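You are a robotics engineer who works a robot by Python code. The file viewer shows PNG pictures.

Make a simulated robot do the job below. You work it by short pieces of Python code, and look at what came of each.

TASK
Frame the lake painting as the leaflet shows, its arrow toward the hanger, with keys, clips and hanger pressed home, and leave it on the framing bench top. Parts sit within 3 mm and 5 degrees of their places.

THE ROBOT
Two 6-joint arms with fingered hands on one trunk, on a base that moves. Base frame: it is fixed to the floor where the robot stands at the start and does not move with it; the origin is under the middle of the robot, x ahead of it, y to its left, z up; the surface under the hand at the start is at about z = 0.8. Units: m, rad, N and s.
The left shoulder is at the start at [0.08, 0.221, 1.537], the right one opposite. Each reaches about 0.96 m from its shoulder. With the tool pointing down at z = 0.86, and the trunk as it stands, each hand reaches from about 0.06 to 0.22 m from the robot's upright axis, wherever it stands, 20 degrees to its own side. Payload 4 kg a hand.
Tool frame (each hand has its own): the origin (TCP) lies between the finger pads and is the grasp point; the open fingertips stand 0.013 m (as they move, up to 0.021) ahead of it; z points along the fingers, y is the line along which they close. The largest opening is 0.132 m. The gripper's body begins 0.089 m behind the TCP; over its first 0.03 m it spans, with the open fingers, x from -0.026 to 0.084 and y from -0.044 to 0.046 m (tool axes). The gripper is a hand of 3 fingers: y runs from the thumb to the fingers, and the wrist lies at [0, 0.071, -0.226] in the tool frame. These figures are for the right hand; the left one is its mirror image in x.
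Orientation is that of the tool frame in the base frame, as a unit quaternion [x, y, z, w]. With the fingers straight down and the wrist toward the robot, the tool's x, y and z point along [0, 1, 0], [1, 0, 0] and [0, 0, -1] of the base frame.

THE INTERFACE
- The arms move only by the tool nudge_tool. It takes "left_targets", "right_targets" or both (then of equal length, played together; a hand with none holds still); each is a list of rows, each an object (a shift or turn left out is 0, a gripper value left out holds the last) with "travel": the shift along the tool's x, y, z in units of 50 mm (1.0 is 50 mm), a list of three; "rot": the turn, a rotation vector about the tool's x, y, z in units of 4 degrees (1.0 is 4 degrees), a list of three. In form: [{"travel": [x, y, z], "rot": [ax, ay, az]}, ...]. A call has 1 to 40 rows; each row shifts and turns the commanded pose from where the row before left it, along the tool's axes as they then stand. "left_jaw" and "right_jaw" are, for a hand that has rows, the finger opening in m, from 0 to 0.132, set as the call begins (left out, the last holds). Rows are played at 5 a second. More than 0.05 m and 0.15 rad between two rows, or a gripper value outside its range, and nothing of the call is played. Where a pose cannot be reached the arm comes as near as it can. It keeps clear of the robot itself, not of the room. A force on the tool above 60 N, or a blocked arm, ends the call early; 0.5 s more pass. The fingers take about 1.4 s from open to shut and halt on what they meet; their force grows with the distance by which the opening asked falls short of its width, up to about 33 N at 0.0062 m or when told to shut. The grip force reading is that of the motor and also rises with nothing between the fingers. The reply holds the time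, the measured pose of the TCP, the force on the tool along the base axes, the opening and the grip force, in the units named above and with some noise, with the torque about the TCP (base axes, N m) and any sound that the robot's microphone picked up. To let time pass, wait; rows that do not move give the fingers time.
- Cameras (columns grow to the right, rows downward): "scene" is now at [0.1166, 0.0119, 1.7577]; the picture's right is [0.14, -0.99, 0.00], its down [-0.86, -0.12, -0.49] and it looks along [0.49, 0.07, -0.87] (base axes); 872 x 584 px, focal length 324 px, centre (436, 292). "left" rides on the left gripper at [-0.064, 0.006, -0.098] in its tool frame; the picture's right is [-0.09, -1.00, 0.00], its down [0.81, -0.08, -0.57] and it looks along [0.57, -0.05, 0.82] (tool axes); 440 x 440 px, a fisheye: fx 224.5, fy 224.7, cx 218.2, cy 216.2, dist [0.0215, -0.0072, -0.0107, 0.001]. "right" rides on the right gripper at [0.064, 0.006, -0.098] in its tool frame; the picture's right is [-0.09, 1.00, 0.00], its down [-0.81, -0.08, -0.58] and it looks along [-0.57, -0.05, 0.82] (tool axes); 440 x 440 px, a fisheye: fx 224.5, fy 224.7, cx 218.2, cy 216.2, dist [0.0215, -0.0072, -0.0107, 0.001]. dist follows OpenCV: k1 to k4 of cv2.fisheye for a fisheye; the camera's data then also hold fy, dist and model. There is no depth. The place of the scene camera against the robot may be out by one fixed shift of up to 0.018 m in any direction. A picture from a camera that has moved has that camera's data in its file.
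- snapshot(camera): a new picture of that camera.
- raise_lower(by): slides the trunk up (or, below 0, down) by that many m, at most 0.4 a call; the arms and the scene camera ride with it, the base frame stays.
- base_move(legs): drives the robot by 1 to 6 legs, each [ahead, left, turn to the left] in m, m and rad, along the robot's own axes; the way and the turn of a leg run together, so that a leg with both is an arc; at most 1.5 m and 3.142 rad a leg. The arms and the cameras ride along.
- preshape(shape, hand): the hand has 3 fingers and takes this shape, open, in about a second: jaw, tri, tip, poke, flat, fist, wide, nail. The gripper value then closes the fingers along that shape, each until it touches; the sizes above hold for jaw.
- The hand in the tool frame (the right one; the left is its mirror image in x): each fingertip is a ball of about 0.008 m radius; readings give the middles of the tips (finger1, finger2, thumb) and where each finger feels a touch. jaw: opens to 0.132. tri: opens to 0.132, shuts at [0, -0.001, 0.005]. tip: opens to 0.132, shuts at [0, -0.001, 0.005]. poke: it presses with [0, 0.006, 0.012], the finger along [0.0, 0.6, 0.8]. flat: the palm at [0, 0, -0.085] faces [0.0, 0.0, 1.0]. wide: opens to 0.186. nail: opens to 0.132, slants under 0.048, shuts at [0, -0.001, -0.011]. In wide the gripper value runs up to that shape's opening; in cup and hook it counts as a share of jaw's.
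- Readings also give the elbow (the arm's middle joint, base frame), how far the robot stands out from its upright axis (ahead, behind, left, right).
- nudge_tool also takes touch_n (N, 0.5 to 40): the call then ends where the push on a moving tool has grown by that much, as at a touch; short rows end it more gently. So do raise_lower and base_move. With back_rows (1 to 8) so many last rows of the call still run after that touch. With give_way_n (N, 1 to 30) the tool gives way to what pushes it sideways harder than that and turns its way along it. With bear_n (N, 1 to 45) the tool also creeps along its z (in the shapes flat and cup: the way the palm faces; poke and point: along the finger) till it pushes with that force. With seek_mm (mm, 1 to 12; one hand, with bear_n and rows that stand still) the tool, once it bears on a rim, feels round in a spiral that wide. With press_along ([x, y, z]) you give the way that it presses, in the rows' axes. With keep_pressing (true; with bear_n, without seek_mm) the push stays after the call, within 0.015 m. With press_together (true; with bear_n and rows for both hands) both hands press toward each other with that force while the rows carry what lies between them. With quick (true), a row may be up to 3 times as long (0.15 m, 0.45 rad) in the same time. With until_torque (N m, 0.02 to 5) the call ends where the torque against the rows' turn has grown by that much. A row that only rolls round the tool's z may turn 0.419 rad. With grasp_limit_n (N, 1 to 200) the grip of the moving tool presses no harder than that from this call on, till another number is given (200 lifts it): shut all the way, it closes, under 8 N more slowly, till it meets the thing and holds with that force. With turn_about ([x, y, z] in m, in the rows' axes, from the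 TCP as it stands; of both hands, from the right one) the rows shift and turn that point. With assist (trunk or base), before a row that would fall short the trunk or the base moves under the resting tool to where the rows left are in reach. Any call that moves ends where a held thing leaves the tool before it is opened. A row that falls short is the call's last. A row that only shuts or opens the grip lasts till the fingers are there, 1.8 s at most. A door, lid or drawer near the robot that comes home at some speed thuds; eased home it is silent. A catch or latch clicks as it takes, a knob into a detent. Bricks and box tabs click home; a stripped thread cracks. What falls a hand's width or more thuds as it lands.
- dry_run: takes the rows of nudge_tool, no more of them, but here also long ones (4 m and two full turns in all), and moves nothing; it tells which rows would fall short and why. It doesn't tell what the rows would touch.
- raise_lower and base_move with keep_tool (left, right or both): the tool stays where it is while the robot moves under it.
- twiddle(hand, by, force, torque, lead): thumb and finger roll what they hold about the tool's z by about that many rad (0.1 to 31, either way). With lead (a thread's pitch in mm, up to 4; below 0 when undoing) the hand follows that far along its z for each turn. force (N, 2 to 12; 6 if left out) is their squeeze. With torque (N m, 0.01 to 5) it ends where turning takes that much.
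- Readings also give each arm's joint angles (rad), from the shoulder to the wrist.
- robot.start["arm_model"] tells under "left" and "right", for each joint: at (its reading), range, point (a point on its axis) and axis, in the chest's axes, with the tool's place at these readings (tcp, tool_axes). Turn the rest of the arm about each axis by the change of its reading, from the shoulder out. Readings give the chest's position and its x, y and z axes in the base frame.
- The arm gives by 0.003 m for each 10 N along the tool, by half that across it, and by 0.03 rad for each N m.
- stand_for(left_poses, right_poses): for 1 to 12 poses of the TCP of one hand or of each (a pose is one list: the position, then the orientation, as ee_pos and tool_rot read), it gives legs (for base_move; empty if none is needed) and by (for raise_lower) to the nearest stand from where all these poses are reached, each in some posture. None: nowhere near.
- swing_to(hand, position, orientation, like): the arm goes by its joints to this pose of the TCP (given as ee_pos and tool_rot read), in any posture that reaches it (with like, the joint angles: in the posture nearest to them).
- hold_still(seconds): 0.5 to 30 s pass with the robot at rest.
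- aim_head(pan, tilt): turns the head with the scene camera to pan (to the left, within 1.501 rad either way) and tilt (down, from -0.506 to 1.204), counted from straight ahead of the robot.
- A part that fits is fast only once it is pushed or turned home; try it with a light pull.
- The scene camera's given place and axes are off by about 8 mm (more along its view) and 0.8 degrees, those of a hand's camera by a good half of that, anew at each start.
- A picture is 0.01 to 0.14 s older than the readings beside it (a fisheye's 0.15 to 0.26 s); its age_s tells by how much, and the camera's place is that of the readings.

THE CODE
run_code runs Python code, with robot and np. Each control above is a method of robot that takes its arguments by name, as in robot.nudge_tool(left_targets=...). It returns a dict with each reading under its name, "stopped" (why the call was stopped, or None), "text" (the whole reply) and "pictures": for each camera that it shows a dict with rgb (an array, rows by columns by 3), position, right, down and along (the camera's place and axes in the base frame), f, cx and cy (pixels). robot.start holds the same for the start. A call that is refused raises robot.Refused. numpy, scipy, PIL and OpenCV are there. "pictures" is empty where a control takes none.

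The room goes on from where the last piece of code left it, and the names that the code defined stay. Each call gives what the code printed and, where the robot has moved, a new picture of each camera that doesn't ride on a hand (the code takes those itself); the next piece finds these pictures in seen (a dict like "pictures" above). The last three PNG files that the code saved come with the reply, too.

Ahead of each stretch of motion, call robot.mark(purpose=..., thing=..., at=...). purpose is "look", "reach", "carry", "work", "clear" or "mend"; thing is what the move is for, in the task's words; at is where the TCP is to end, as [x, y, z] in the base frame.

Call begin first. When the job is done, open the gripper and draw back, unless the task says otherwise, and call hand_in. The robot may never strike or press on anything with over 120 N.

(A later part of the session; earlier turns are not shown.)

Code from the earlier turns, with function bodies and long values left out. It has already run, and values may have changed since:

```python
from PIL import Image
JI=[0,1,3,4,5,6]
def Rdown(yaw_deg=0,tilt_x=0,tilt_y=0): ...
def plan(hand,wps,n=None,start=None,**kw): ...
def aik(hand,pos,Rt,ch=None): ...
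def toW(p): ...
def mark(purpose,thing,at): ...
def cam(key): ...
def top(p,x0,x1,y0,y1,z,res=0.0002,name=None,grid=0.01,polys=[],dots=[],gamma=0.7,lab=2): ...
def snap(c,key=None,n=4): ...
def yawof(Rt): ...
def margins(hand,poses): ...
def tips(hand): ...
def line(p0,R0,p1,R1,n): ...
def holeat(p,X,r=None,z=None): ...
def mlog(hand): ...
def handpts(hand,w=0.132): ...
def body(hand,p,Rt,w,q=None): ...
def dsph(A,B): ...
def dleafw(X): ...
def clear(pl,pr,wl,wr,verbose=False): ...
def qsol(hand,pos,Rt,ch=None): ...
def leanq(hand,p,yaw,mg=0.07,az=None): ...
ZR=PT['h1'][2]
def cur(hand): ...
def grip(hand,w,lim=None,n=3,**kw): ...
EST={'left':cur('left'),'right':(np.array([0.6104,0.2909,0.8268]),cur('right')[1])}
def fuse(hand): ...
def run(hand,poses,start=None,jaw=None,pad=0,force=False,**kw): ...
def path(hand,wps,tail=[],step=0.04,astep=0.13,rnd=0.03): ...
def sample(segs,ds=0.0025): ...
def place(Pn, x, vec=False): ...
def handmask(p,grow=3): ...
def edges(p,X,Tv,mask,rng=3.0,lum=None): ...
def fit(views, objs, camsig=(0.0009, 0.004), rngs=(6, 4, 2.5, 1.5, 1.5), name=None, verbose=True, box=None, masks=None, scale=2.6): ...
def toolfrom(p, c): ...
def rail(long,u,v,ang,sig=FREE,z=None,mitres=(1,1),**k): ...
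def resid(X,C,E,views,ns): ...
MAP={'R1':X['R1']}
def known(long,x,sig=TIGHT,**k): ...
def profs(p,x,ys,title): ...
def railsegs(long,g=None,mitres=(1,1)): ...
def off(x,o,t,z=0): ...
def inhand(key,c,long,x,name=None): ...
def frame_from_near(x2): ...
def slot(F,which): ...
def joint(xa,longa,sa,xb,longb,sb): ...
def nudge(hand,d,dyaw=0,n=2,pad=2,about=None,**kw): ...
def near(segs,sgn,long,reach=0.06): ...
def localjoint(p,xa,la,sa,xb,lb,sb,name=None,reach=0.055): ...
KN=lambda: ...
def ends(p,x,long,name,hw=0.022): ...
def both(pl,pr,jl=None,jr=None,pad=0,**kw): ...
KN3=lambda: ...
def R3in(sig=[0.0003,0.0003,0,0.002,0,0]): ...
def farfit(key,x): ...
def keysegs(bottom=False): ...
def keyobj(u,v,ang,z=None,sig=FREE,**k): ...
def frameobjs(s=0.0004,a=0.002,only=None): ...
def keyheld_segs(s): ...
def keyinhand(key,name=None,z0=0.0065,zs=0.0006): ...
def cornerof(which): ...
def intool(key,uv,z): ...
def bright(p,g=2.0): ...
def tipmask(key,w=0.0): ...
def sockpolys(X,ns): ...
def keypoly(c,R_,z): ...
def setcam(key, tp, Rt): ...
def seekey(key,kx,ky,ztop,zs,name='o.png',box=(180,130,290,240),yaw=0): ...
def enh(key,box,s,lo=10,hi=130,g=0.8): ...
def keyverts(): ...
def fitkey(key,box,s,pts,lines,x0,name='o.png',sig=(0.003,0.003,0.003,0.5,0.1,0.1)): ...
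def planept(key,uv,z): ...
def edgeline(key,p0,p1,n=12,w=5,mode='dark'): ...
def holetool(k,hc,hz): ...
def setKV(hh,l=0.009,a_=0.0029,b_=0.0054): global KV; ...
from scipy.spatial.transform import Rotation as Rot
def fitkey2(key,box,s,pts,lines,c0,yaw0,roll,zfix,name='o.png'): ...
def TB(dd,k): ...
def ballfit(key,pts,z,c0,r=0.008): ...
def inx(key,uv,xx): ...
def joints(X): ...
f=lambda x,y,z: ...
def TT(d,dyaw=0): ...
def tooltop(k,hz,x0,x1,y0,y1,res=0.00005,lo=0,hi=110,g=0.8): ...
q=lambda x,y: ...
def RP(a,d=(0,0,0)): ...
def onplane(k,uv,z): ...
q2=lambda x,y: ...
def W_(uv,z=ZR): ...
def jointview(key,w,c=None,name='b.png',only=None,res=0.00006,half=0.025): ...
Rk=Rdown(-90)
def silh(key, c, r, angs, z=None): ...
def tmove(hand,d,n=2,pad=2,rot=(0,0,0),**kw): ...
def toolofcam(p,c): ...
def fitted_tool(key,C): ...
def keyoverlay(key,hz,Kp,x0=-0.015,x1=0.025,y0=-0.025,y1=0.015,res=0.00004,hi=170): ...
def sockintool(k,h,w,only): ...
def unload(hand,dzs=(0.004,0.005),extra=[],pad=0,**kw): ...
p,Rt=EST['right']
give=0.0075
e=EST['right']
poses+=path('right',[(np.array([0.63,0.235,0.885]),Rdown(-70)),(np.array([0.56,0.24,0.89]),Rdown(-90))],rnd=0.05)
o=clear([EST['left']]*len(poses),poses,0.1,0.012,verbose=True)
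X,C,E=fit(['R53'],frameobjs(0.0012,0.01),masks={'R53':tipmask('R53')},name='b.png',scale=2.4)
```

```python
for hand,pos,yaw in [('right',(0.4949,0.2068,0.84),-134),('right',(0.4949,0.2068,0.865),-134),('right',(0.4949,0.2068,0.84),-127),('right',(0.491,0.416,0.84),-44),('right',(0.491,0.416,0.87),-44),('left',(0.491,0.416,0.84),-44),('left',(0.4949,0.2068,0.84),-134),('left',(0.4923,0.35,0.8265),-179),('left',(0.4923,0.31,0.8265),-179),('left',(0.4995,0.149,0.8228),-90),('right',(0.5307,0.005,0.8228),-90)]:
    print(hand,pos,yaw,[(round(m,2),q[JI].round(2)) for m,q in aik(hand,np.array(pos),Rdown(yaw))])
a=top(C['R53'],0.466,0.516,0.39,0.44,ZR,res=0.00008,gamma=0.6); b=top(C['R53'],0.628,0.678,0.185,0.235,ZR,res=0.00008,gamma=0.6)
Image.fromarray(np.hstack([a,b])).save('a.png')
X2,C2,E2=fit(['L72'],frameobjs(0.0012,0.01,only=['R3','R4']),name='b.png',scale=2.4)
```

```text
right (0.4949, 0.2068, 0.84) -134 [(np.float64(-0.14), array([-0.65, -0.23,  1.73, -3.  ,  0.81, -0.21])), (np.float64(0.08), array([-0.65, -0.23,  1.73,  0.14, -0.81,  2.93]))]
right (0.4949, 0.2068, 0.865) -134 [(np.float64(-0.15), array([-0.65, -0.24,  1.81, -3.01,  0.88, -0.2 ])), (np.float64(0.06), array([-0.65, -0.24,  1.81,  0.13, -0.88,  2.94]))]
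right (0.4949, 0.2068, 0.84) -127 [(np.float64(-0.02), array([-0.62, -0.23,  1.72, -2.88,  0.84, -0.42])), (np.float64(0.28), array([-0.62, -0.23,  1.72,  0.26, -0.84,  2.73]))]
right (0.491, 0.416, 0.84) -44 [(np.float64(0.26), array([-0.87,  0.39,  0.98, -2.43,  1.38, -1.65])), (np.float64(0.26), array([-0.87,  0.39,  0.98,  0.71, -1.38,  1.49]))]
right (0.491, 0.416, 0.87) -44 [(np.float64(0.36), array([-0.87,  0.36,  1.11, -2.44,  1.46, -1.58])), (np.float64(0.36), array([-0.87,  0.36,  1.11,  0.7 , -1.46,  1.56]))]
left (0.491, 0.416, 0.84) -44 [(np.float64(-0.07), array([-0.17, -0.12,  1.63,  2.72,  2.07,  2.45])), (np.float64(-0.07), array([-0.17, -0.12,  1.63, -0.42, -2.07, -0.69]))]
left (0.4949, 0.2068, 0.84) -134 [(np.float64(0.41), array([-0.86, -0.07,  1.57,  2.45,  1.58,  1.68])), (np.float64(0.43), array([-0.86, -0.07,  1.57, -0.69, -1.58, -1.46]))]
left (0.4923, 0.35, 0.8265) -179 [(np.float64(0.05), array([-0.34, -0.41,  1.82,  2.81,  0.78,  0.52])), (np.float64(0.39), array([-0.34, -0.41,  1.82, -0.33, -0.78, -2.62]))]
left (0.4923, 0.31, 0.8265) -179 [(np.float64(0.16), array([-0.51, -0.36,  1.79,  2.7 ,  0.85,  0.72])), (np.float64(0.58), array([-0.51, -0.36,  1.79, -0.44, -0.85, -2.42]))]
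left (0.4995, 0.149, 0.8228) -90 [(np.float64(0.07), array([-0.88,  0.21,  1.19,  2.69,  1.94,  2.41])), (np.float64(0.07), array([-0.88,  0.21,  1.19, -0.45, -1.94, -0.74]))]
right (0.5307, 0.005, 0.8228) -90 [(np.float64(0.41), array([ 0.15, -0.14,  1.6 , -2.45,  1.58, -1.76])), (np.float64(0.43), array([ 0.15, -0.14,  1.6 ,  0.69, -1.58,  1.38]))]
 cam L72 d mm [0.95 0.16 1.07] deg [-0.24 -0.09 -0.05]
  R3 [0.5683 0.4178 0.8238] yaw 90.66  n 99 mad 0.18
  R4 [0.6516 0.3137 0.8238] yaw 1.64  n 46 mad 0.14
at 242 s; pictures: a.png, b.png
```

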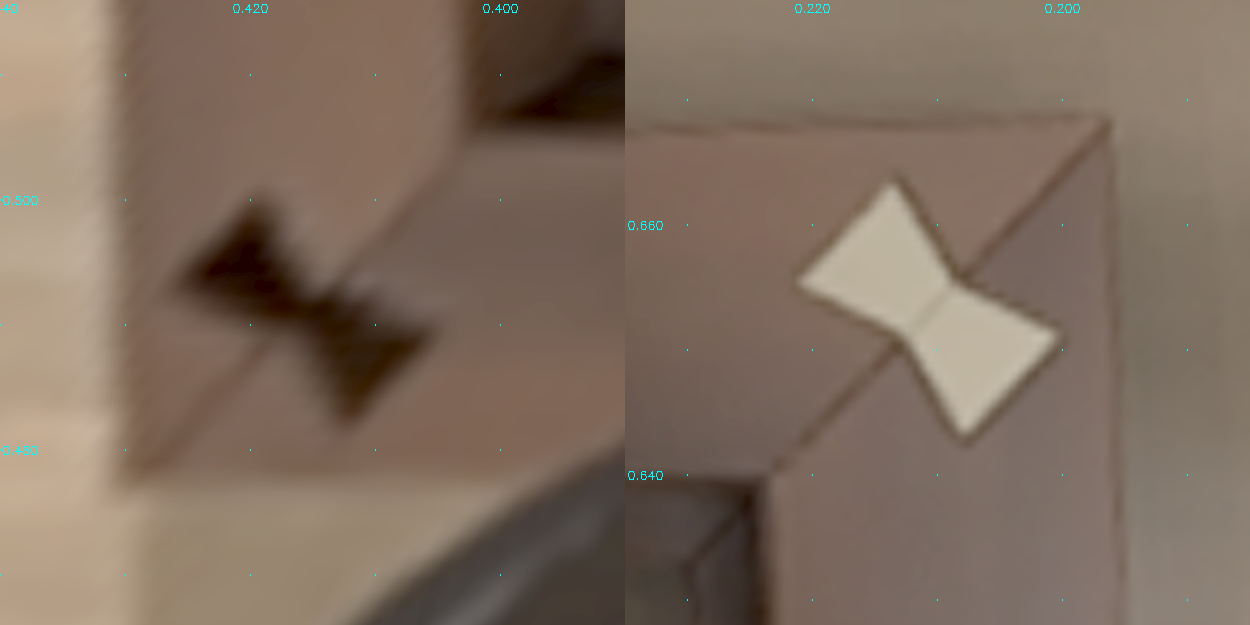

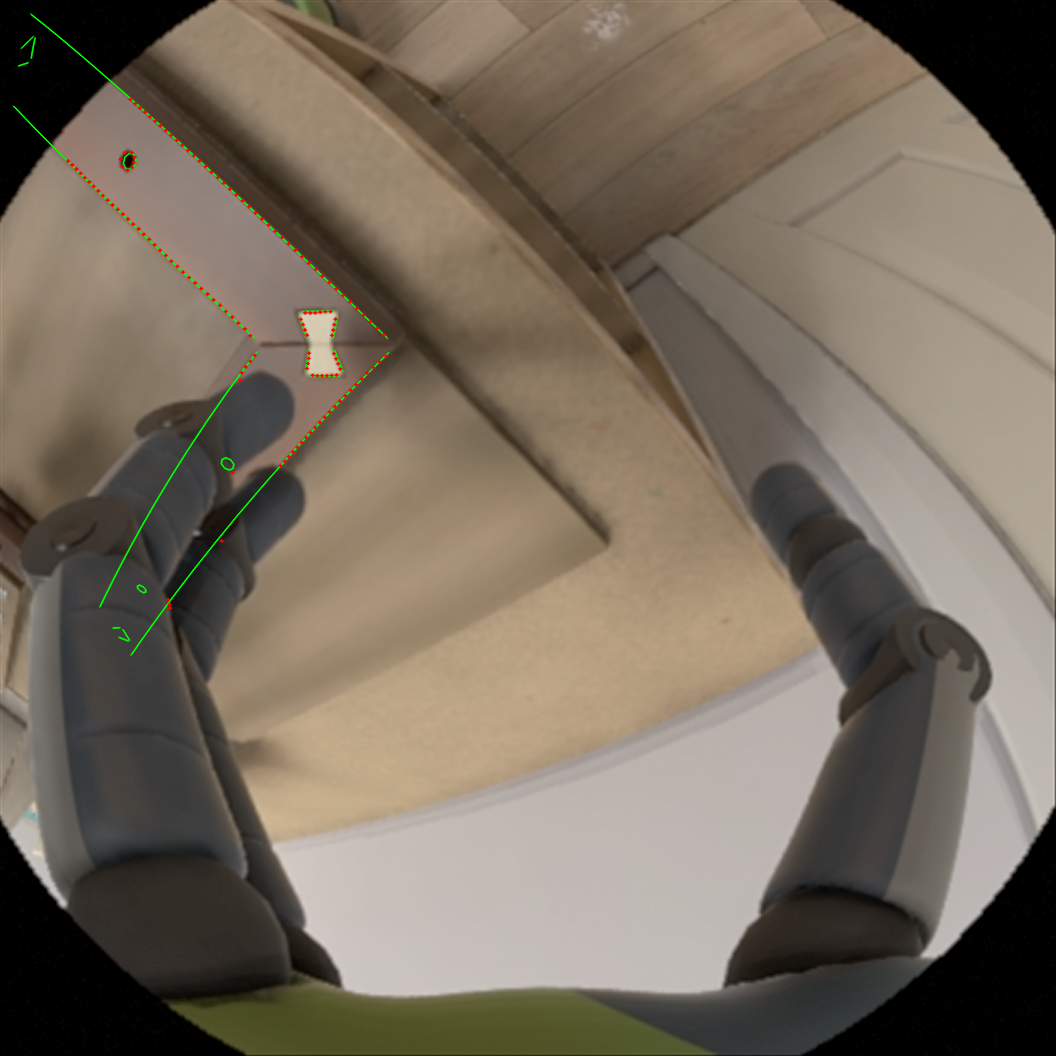

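```python
for k_ in X: MAP[k_]=X[k_].copy()
def npath(hand,wps,n,tail=[],rnd=0.04):
    nt=sum(t[2] for t in tail)
    poses=plan(hand,wps,n=n-nt,start=EST[hand],step=0.04,astep=0.13,rnd=rnd)[1]
    for p1,R1_,m in tail: poses+=line(*poses[-1],np.array(p1,float),R1_,m)
    return poses
RL=Rdown(-179.3); gl=np.array([0.4923-0.0004,0.345,0.848])
pl=npath('left',[(np.array([0.66,0.43,0.885]),Rdown(-140)),(gl+[0,0,0.02],RL)],10,tail=[(gl,RL,2)])
pr=npath('right',[(np.array([0.505,0.16,0.87]),Rk),(np.array([0.4995,0.149,0.856]),Rk)],10,tail=[((0.4995,0.149,0.840),Rk,2)])
o=clear(pl,pr,0.06,0.016,verbose=True); print(margins('left',pl),margins('right',pr))
if o[0]>0.02 and o[2]>0.012:
    mark('reach','near long rail',[gl[0],gl[1],0.8265])
    r=both(pl,pr,jl=0.042,jr=0.016,pad=3)
    snap('right','R54',10); snap('left','L73',10)
    Image.fromarray(np.hstack([cam('L73')['rgb'],cam('R54')['rgb']])).resize((1760,880),Image.LANCZOS).save('a.png')
    Image.fromarray(tooltop('R54',EST['right'][0][2]-0.8175,-0.02,0.02,-0.02,0.02,res=0.00006,hi=140)).save('b.png')
```

```text
[0.669 0.435 0.879] [0.551 0.228 0.884] [0.081 0.224 0.059 0.202 0.866 0.87 ]
[0.644 0.422 0.883] [0.543 0.216 0.881] [0.079 0.219 0.06  0.193 0.87  0.868]
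[0.619 0.409 0.881] [0.535 0.205 0.879] [0.081 0.217 0.052 0.185 0.868 0.866]
[0.593 0.396 0.878] [0.527 0.193 0.876] [0.085 0.216 0.044 0.176 0.865 0.863]
[0.568 0.383 0.876] [0.519 0.181 0.874] [0.092 0.207 0.039 0.169 0.863 0.861]
[0.543 0.371 0.873] [0.511 0.169 0.872] [0.1   0.201 0.037 0.161 0.86  0.859]
[0.517 0.358 0.871] [0.504 0.158 0.867] [0.109 0.198 0.036 0.154 0.858 0.854]
[0.492 0.345 0.868] [0.5   0.149 0.856] [0.107 0.199 0.034 0.147 0.855 0.843]
[0.492 0.345 0.858] [0.5   0.149 0.848] [0.106 0.197 0.032 0.144 0.845 0.835]
[0.492 0.345 0.848] [0.5   0.149 0.84 ] [0.106 0.196 0.031 0.142 0.835 0.827]
clear: arms 0.079 sheetsL 0.196 sheetsR 0.031 leaflet 0.142 lowL 0.835 lowR 0.827
(0.355, 0.09) (0.651, 0.04)
t 244.3 stopped None
left pos [0.4905 0.3445 0.8466] yaw -178.98 z [ 0.0016  0.0042 -1.    ] F [-0.7 -0.7  0.3] T [ 0.01 -0.03 -0.03] w 0.0428 g 0.1 q [-0.38 -0.42  1.9  -0.35 -0.84 -2.6 ]
   fused [0.4917 0.3452 0.8473] err mm [-0.2  0.2 -0.7] deg [ 0.27 -0.1   0.29]
right pos [0.5009 0.1467 0.8411] yaw -89.83 z [ 0.004  -0.0002 -1.    ] F [-0.  -0.1  0. ] T [ 0.01 -0.01  0.01] w 0.0153 g 0.1 q [-0.33 -0.21  1.72  0.68 -1.31  1.78]
   fused [0.4999 0.1468 0.8407] err mm [ 0.4 -2.2  0.7] deg [-0.05 -0.27  0.21]
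at 244 s; pictures: scene, a.png, b.png
```

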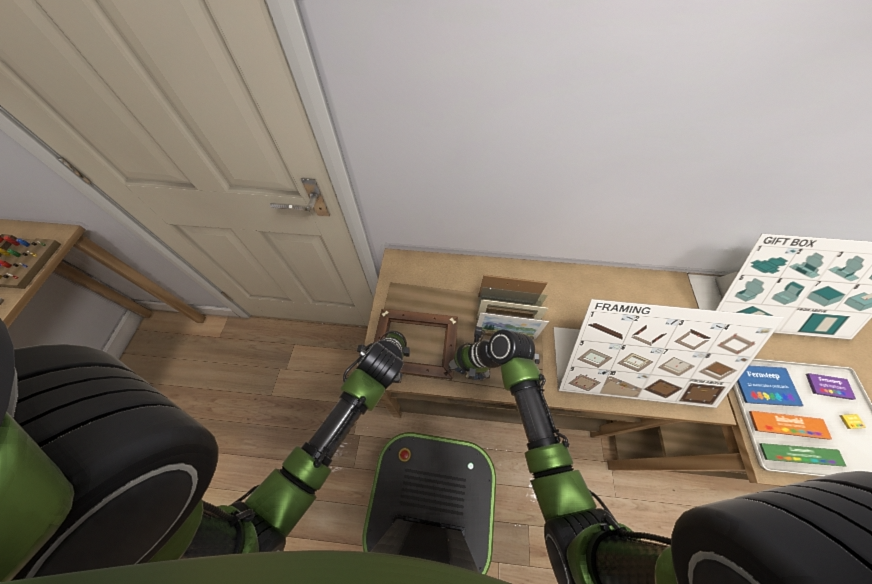

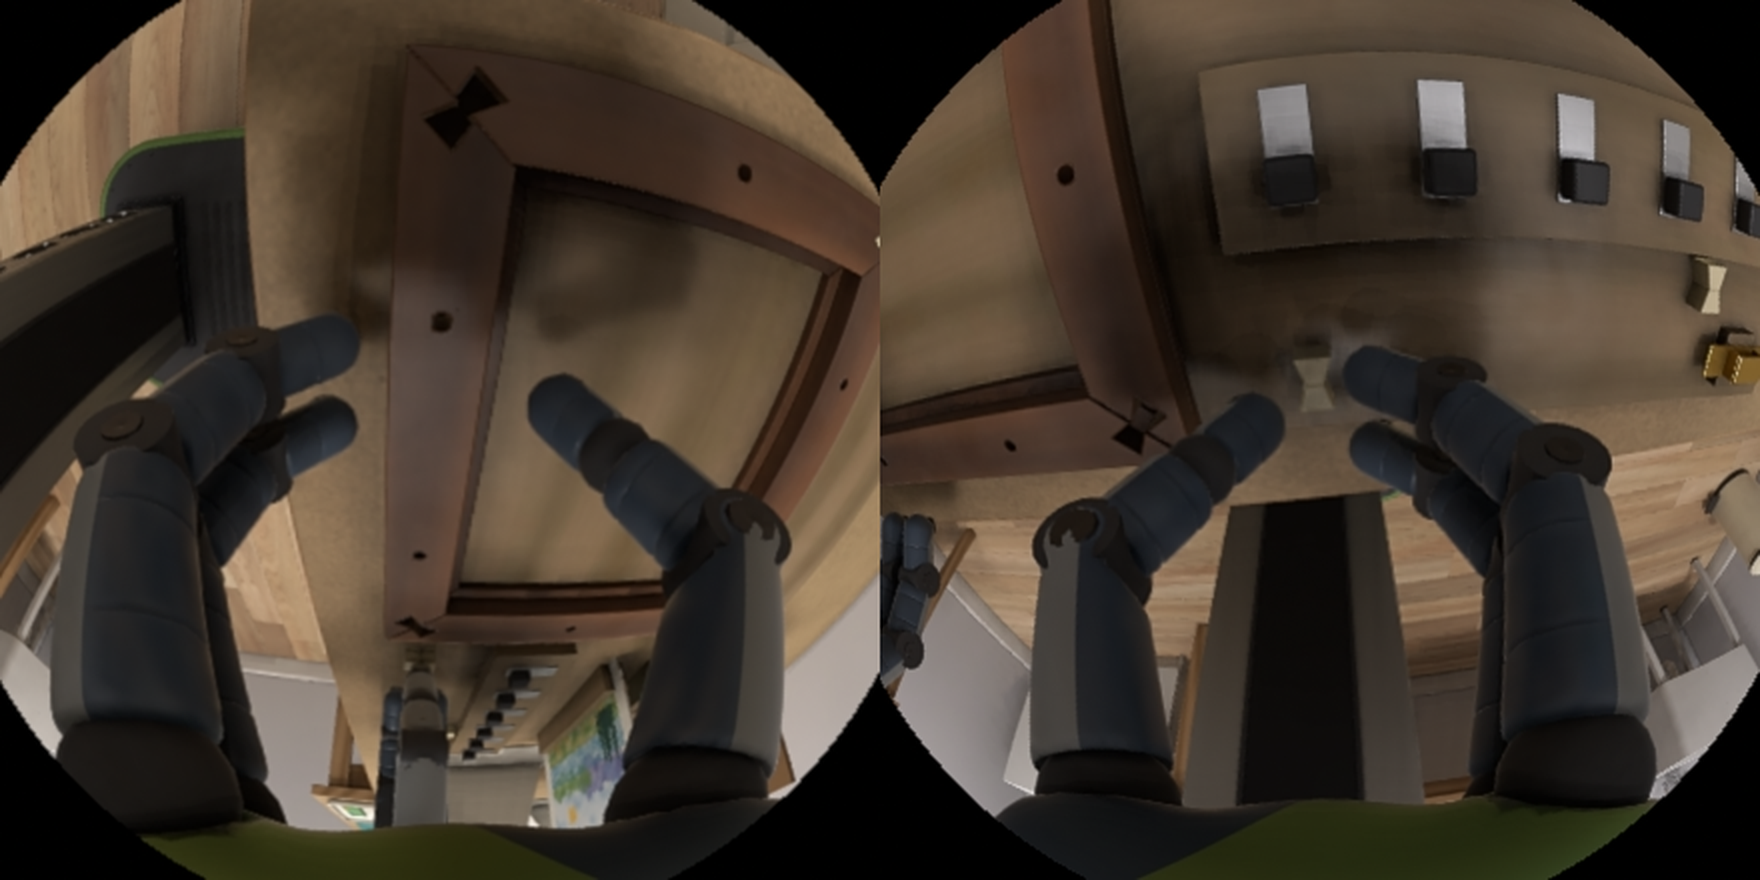

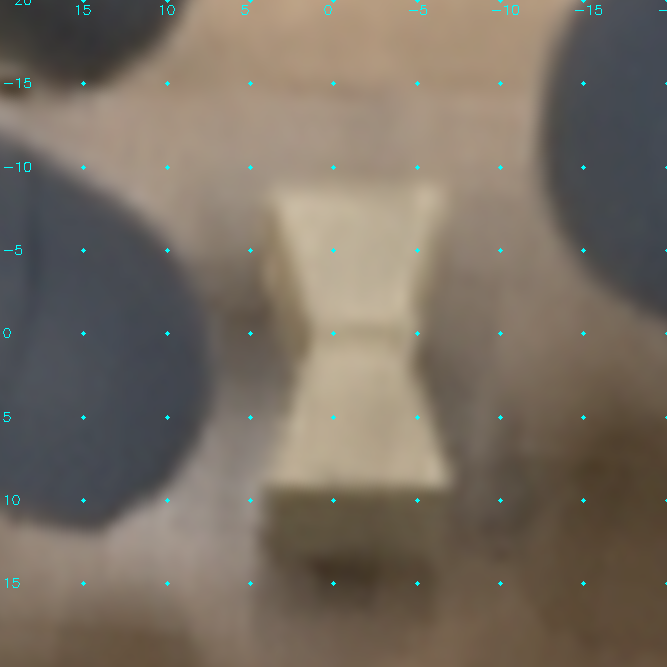

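```python
XL,CL,JL=jointview('L73','NL',name=None)
XR,CR,JR=jointview('R54','NR',name=None)
ims=[top(Cc[k],Jj['c'][0]-0.022,Jj['c'][0]+0.022,Jj['c'][1]-0.022,Jj['c'][1]+0.022,ZR,res=0.00006,gamma=0.5) for k,Cc,Jj in(('L73',CL,JL),('R54',CR,JR))]
Image.fromarray(np.hstack(ims)).save('a.png')
tpf,Rtf=fitted_tool('L73',CL); print('R2 centreline in left tool', (Rtf.T@(off(XL['R2'],0,-(0.345-XL['R2'][1]))-tpf))*1e3, yawof(Rtf))
print(tips('left'),tips('right'))
T=tips('right')
for nm,c,angs in (('f1',T[0],range(120,270,15)),('f2',T[1],range(130,270,15)),('th',T[2],range(-75,35,15))):
    pts=silh('R54',c,0.0077,list(angs)); print(nm,c*1e3,ballfit('R54',pts,c[2],c[:2],r=0.0077))
```

```text
cam L73 d mm [ 0.15  0.19 -3.25] deg [-0.19  0.41 -0.04]
  R2 [0.4918 0.3112 0.8238] yaw 180.95  n 198 mad 0.41
  R3 [0.5694 0.418  0.8238] yaw 90.89  n 126 mad 0.31
NL {'c': array([0.4907, 0.4155, 0.8238]), 'd': array([-0.41,  0.89]), 'gap': 0.35, 'slide': -0.91, 'ang': -0.06, 'm': array([ 0.7184, -0.6956,  0.    ])}
 cam R54 d mm [ 0.43  1.08 -1.5 ] deg [-0.14  0.13 -0.15]
  R1 [0.5739 0.2067 0.8238] yaw -88.42  n 112 mad 0.20
  R2 [0.4919 0.3101 0.8238] yaw 180.96  n 131 mad 0.11
NR {'c': array([0.4948, 0.2058, 0.8238]), 'd': array([ 0.51, -0.91]), 'gap': 0.99, 'slide': -0.3, 'ang': 0.62, 'm': array([0.6912, 0.7227, 0.    ])}
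R2 centreline in left tool [ 0.8707  0.956  21.1507] -179.08997037966537
[[-0.0118  0.0292  0.0056]
 [ 0.0117  0.0292  0.0043]
 [ 0.0002 -0.0306  0.0041]] [[ 0.0124  0.0165  0.0064]
 [-0.0122  0.0157  0.0058]
 [-0.0001 -0.0171  0.0039]]
f1 [12.4 16.5  6.4] (array([10.9, 14.8]), array([-0.01, -0.09, -0.04, -0.17,  0.22,  0.06,  0.03, -0.08,  0.12, -0.24]))
f2 [-12.2  15.7   5.8] (array([-12.5,  14.9]), array([-0.06,  0.26, -0.05, -0.07, -0.03, -0.05,  0.01, -0.07,  0.15,  0.01]))
th [ -0.1 -17.1   3.9] (array([  0. , -17.3]), array([ 0.28,  0.03, -0.12, -0.18, -0.08, -0.05,  0.13,  0.17]))
at 244 s; pictures: a.png
```

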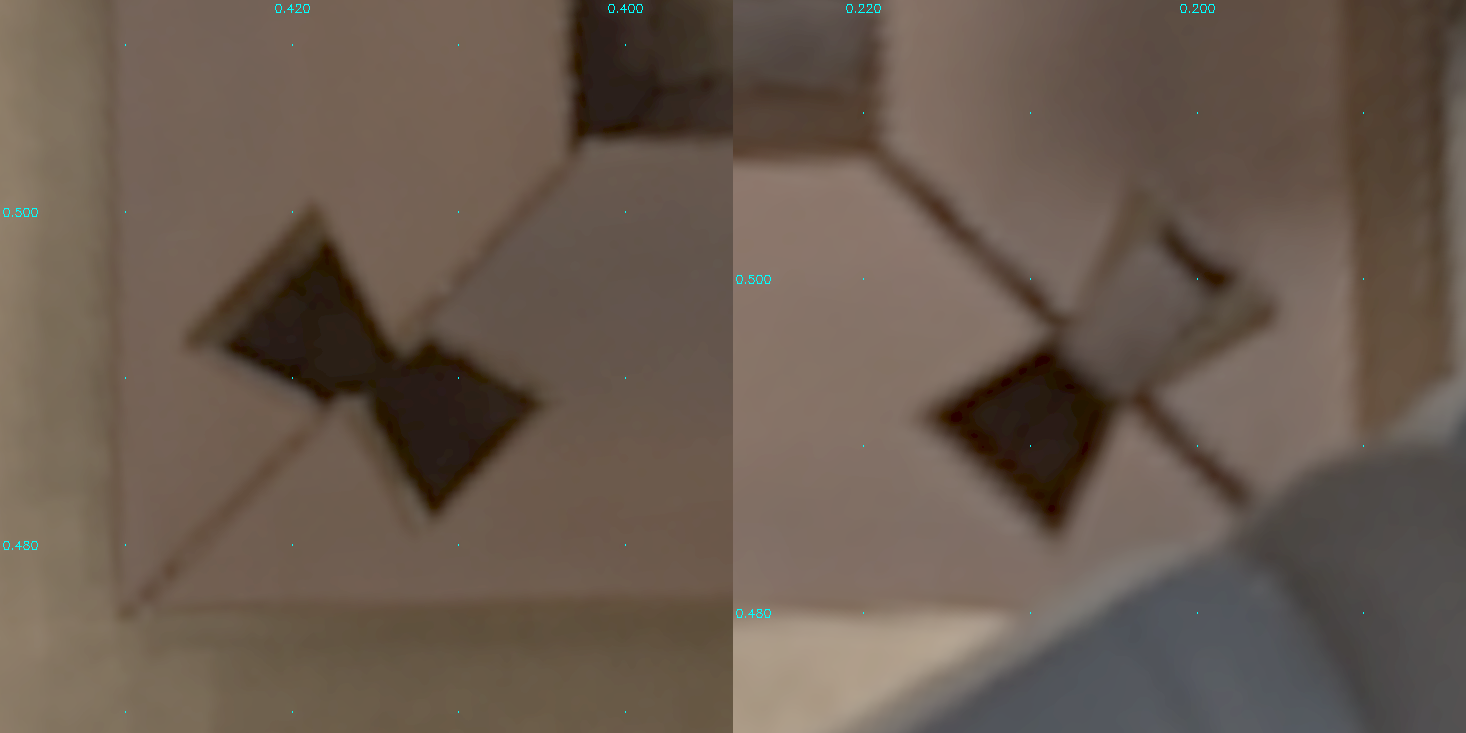

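```python
def tposes(hand,ds,rot=None):
    p,Rt=EST[hand]; R2_=Rt if rot is None else Rt@Rot.from_rotvec(np.radians(rot)).as_matrix()
    return [(p+Rt@np.array(d)*1e-3,R2_) for d in ds]
pl=tposes('left',[(0,1.1,8),(0,1.1,15),(0,1.1,20.4)])
pr=tposes('right',[(0.55,0.7,7),(0.55,0.7,13),(0.55,0.7,17.6)])
r=both(pl,pr,pad=3,touch_n=3)
snap('right','R55',10); snap('left','L74',10)
Image.fromarray(np.hstack([tooltop('R55',0.0054,-0.02,0.02,-0.02,0.02,res=0.00006,hi=140),tooltop('L74',0.003,-0.02,0.02,-0.035,0.035,res=0.00006,hi=140)])).save('b.png')
XL,CL,JL=jointview('L74','NL',name=None)
tpf,Rtf=fitted_tool('L74',CL); print('R2 centreline in left tool', (Rtf.T@(off(XL['R2'],0,-(0.345-XL['R2'][1]))-tpf))*1e3, yawof(Rtf))
```

```text
t 245.9 stopped None
left pos [0.49   0.3449 0.8259] yaw -178.98 z [ 0.0016  0.0042 -1.    ] F [-0.7  0.2  0.7] T [-0.01 -0.03  0.01] w 0.0428 g 0.0 q [-0.38 -0.41  1.83 -0.37 -0.79 -2.57]
   fused [0.4907 0.3452 0.8262] err mm [-0.  -0.  -0.9] deg [0.01 0.01 0.04]
right pos [0.5001 0.1479 0.8237] yaw -89.83 z [ 0.004  -0.0002 -1.    ] F [ 0.8 -0.2  0.6] T [-0.03  0.01  0.  ] w 0.0153 g 0.0 q [-0.33 -0.2   1.66  0.69 -1.27  1.75]
   fused [0.5    0.1475 0.8227] err mm [-0.4  0.8 -0.2] deg [-0.03  0.07 -0.06]
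 cam L74 d mm [ 0.4   0.29 -2.7 ] deg [-0.38  0.08 -0.04]
  R2 [0.4919 0.3111 0.8238] yaw 181.01  n 193 mad 0.36
  R3 [0.5688 0.4179 0.8238] yaw 90.79  n 101 mad 0.13
NL {'c': array([0.4904, 0.4155, 0.8238]), 'd': array([-1.03,  1.04]), 'gap': 0.03, 'slide': -1.47, 'ang': -0.22, 'm': array([ 0.7181, -0.696 ,  0.    ])}
R2 centreline in left tool [0.2409 0.2198 0.4086] -179.01617088332824
at 246 s; pictures: scene, b.png
```

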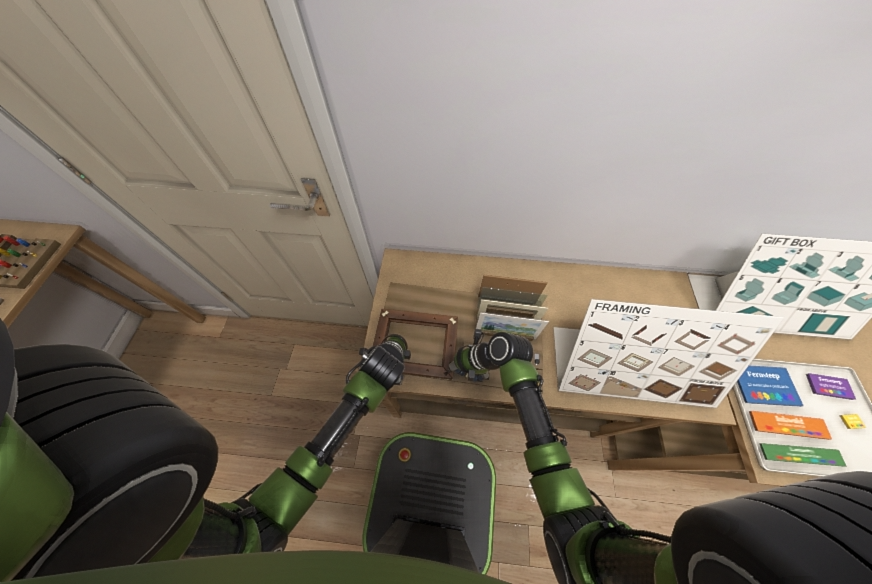

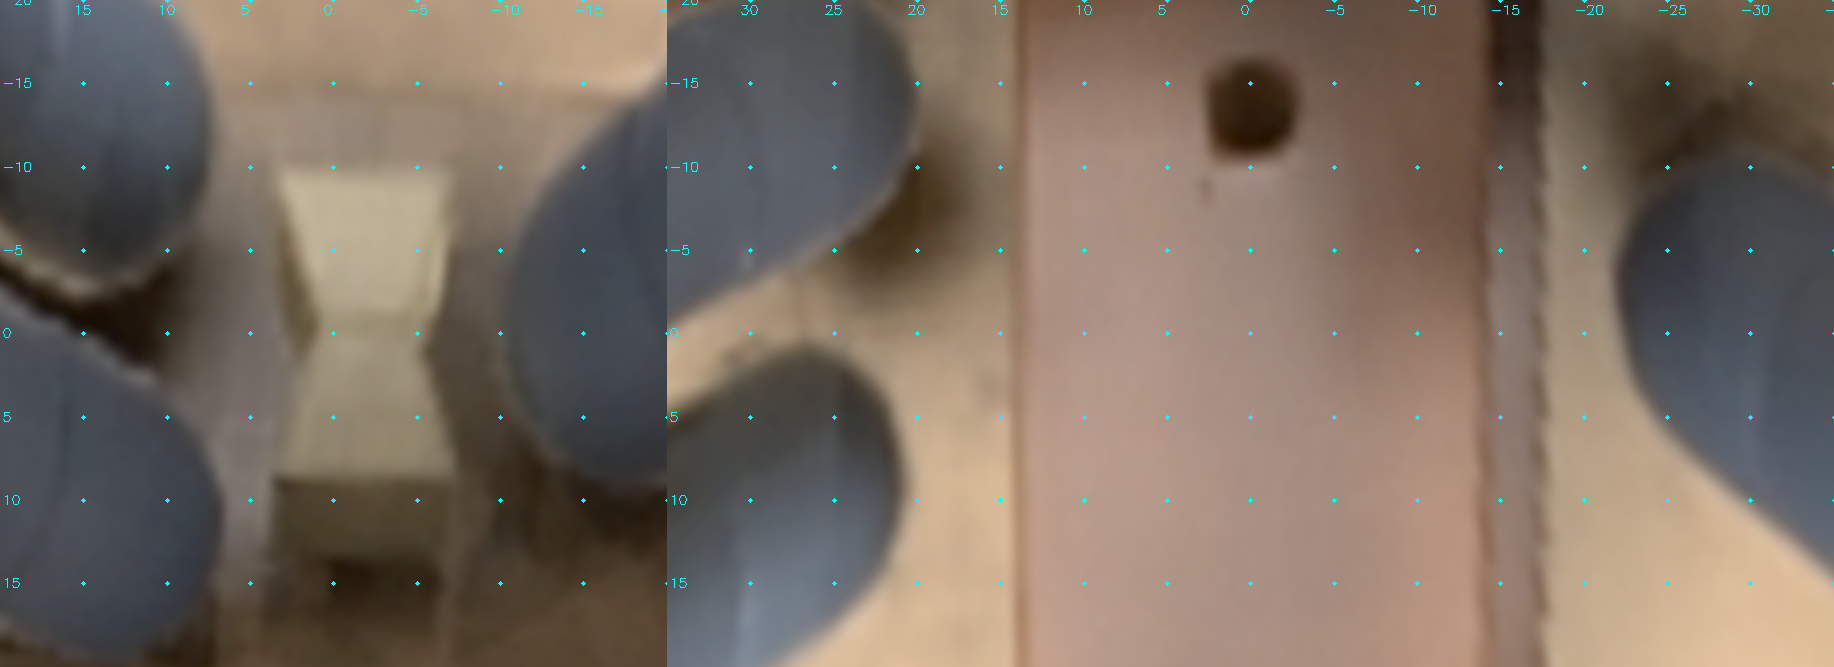

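```python
pl=tposes('left',[(0,0.2,0)]); pr=tposes('right',[(0,0.5,0)])
eL,eR=pl[0],pr[0]
r=both(pl,pr,jl=0.02,jr=0.002,pad=7,grasp_limit_n=4)
snap('right','R56',12); snap('left','L75',10)
Image.fromarray(np.hstack([tooltop(k,0.0054,-0.02,0.02,-0.02,0.02,res=0.00006,hi=140) for k in('R55','R56')])).save('b.png')
XL,CL,JL=jointview('L75','NL',name=None)
XR,CR,JR=jointview('R56','NR',name=None)
ims=[top(Cc[k],Jj['c'][0]-0.022,Jj['c'][0]+0.022,Jj['c'][1]-0.022,Jj['c'][1]+0.022,ZR,res=0.00006,gamma=0.5) for k,Cc,Jj in(('L75',CL,JL),('R56',CR,JR))]
Image.fromarray(np.hstack(ims)).save('a.png')
```

```text
t 248.5 stopped None
  | left_touch: [[-0.012, 0.0132, 0.0052], [0.0113, 0.0142, 0.0054], [0.0001, -0.0137, 0.0031]]
  | right_touch: [[0.0096, 0.0027, 0.0051], [-0.0081, 0.0044, 0.0043], [0.0003, -0.0052, 0.004]]
left pos [0.4899 0.3449 0.8258] yaw -178.98 z [ 0.0016  0.0042 -1.    ] F [0.1 0.4 0.2] T [-0.02  0.04  0.  ] w 0.0267 g 4.1 q [-0.38 -0.41  1.83 -0.36 -0.79 -2.57]
   fused [0.4905 0.3452 0.8261] err mm [ 0.1  0.  -0.4] deg [-0.01  0.01 -0.  ]
right pos [0.5001 0.1479 0.8237] yaw -89.83 z [ 0.004  -0.0002 -1.    ] F [-0.5 -0.  -0.1] T [ 0.02 -0.    0.  ] w 0.0039 g 4.1 q [-0.33 -0.2   1.66  0.69 -1.27  1.75]
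   fused [0.5    0.1475 0.8227] err mm [-0.1  0.7 -0.1] deg [ 0.    0.01 -0.  ]
 cam L75 d mm [ 0.18  0.25 -2.52] deg [-0.35  0.13 -0.06]
  R2 [0.4922 0.311  0.8238] yaw 180.97  n 181 mad 0.38
  R3 [0.5689 0.4181 0.8238] yaw 90.76  n 103 mad 0.16
NL {'c': array([0.4907, 0.4155, 0.8238]), 'd': array([-1.33,  1.38]), 'gap': 0.06, 'slide': -1.92, 'ang': -0.21, 'm': array([ 0.7177, -0.6964,  0.    ])}
 cam R56 d mm [-0.05  0.68 -0.31] deg [ 0.01  0.17 -0.04]
  R1 [0.5741 0.207  0.8238] yaw -88.57  n 99 mad 0.15
  R2 [0.4926 0.3106 0.8238] yaw 181.03  n 97 mad 0.14
NR {'c': array([0.4952, 0.2063, 0.8238]), 'd': array([-0.05, -0.85]), 'gap': 0.55, 'slide': -0.65, 'ang': 0.41, 'm': array([0.6918, 0.7221, 0.    ])}
at 249 s; pictures: scene, b.png, a.png
```

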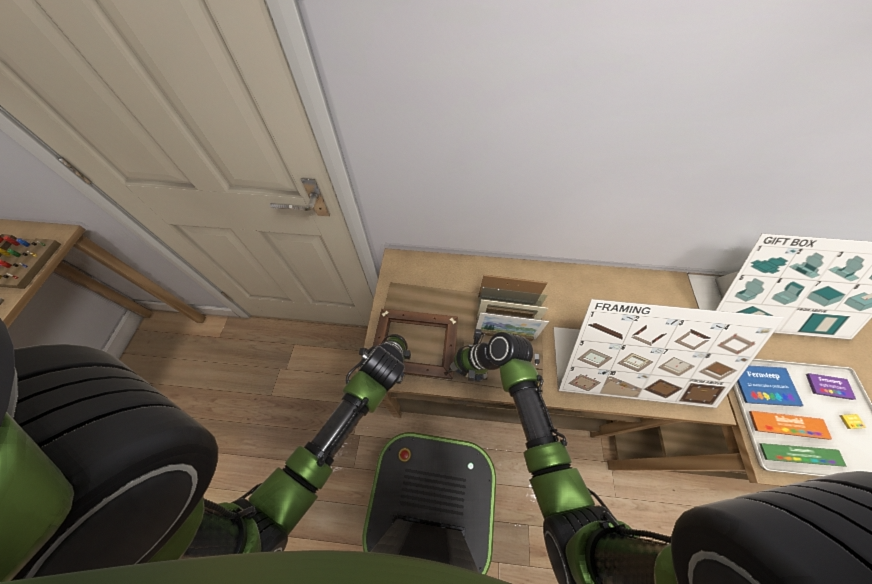

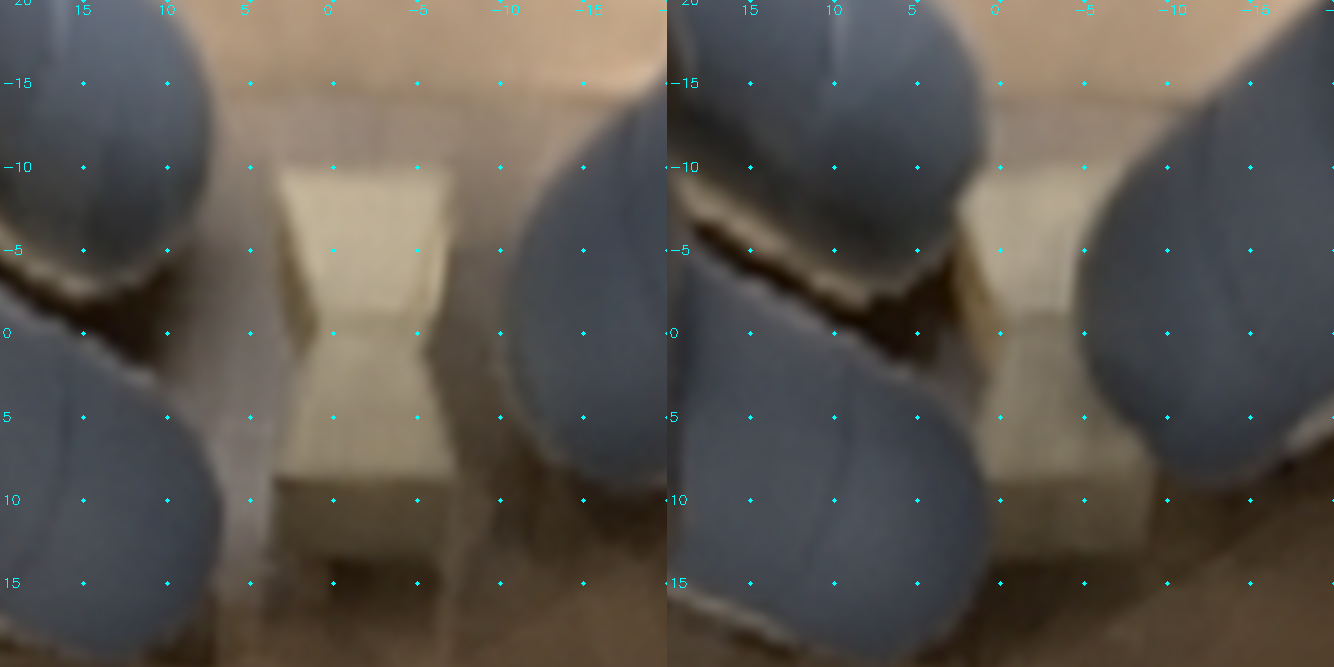

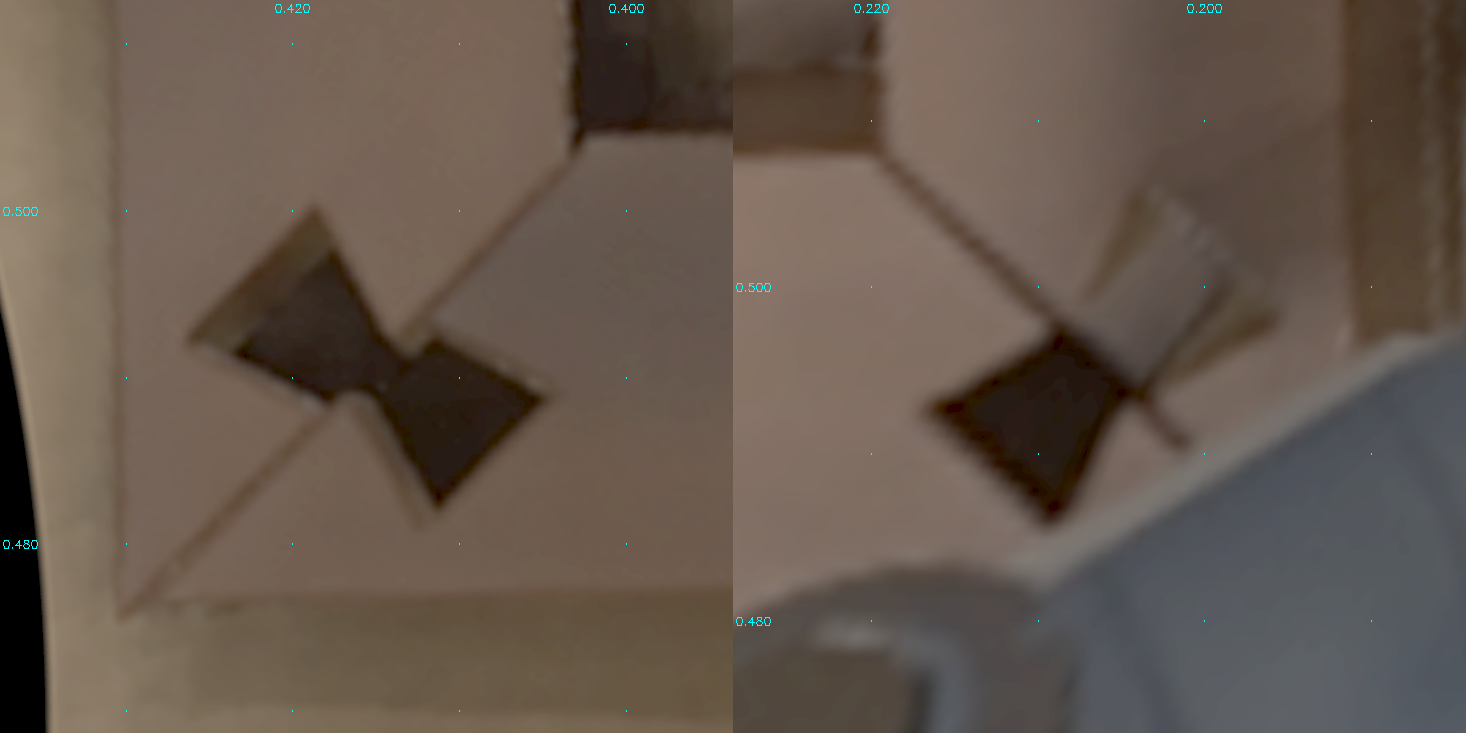

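```python
p,Rt=EST['left']; pl=[(p+[0,-0.0004,0],Rt),(p+[0,-0.0008,0],Rt),(p+[0,-0.0008,0],Rt)]
p,Rt=EST['right']; pr=[(p+[0,0,0.005],Rt),(p+[0,0,0.018],Rt),(p+[0,0.002,0.034],Rt)]
mark('carry','bow-tie key',[0.495,0.206,0.839])
r=both(pl,pr,pad=3)
snap('right','R57',12); snap('left','L76',10)
Image.fromarray(np.hstack([tooltop(k,0.0054,-0.02,0.02,-0.02,0.02,res=0.00006,hi=140) for k in('R56','R57')])).save('b.png')
XL,CL,JL=jointview('L76','NL',name=None)
XR,CR,JR=jointview('R57','NR',name=None)
ims=[top(Cc[k],Jj['c'][0]-0.022,Jj['c'][0]+0.022,Jj['c'][1]-0.022,Jj['c'][1]+0.022,ZR,res=0.00006,gamma=0.5) for k,Cc,Jj in(('L76',CL,JL),('R57',CR,JR))]
Image.fromarray(np.hstack(ims)).save('a.png')
```

```text
t 249.8 stopped None
  | left_touch: [[-0.0119, 0.0139, 0.005], [0.0109, 0.0136, 0.0057], [-0.0007, -0.014, 0.0029]]
  | right_touch: [[0.0101, 0.0028, 0.0059], [-0.008, 0.0046, 0.0059], [0.0016, -0.0043, 0.0045]]
left pos [0.4906 0.3448 0.8262] yaw -178.98 z [ 0.0016  0.0042 -1.    ] F [-0.6  1.   0.8] T [0.01 0.05 0.03] w 0.0267 g 3.3 q [-0.38 -0.41  1.83 -0.37 -0.79 -2.56]
   fused [0.4915 0.3446 0.8267] err mm [1.  0.2 0.5] deg [-0.02  0.01  0.  ]
right pos [0.5002 0.1481 0.8585] yaw -89.83 z [ 0.004  -0.0002 -1.    ] F [-0.  -0.4  0.8] T [-0.02 -0.01  0.  ] w 0.0023 g 3.7 q [-0.34 -0.22  1.77  0.67 -1.35  1.82]
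   fused [0.5001 0.1482 0.8578] err mm [ 0.1 -1.1  1. ] deg [-0.01  0.01 -0.01]
 cam L76 d mm [-0.4   0.6  -3.38] deg [-0.31  0.27 -0.07]
  R2 [0.4928 0.3103 0.8238] yaw 180.92  n 184 mad 0.46
  R3 [0.5694 0.4182 0.8238] yaw 90.71  n 98 mad 0.21
NL {'c': array([0.4912, 0.4153, 0.8238]), 'd': array([-1.51,  2.18]), 'gap': 0.51, 'slide': -2.6, 'ang': -0.21, 'm': array([ 0.7171, -0.697 ,  0.    ])}
 cam R57 d mm [-0.42  0.65 -1.8 ] deg [ 0.26  0.09 -0.04]
  R1 [0.5746 0.2074 0.8238] yaw -88.43  n 122 mad 0.23
  R2 [0.4927 0.3102 0.8238] yaw 181.00  n 133 mad 0.14
NR {'c': array([0.4956, 0.2062, 0.8238]), 'd': array([ 0.4 , -0.19]), 'gap': 0.42, 'slide': 0.14, 'ang': 0.57, 'm': array([0.691 , 0.7228, 0.    ])}
at 250 s; pictures: scene, b.png, a.png
```

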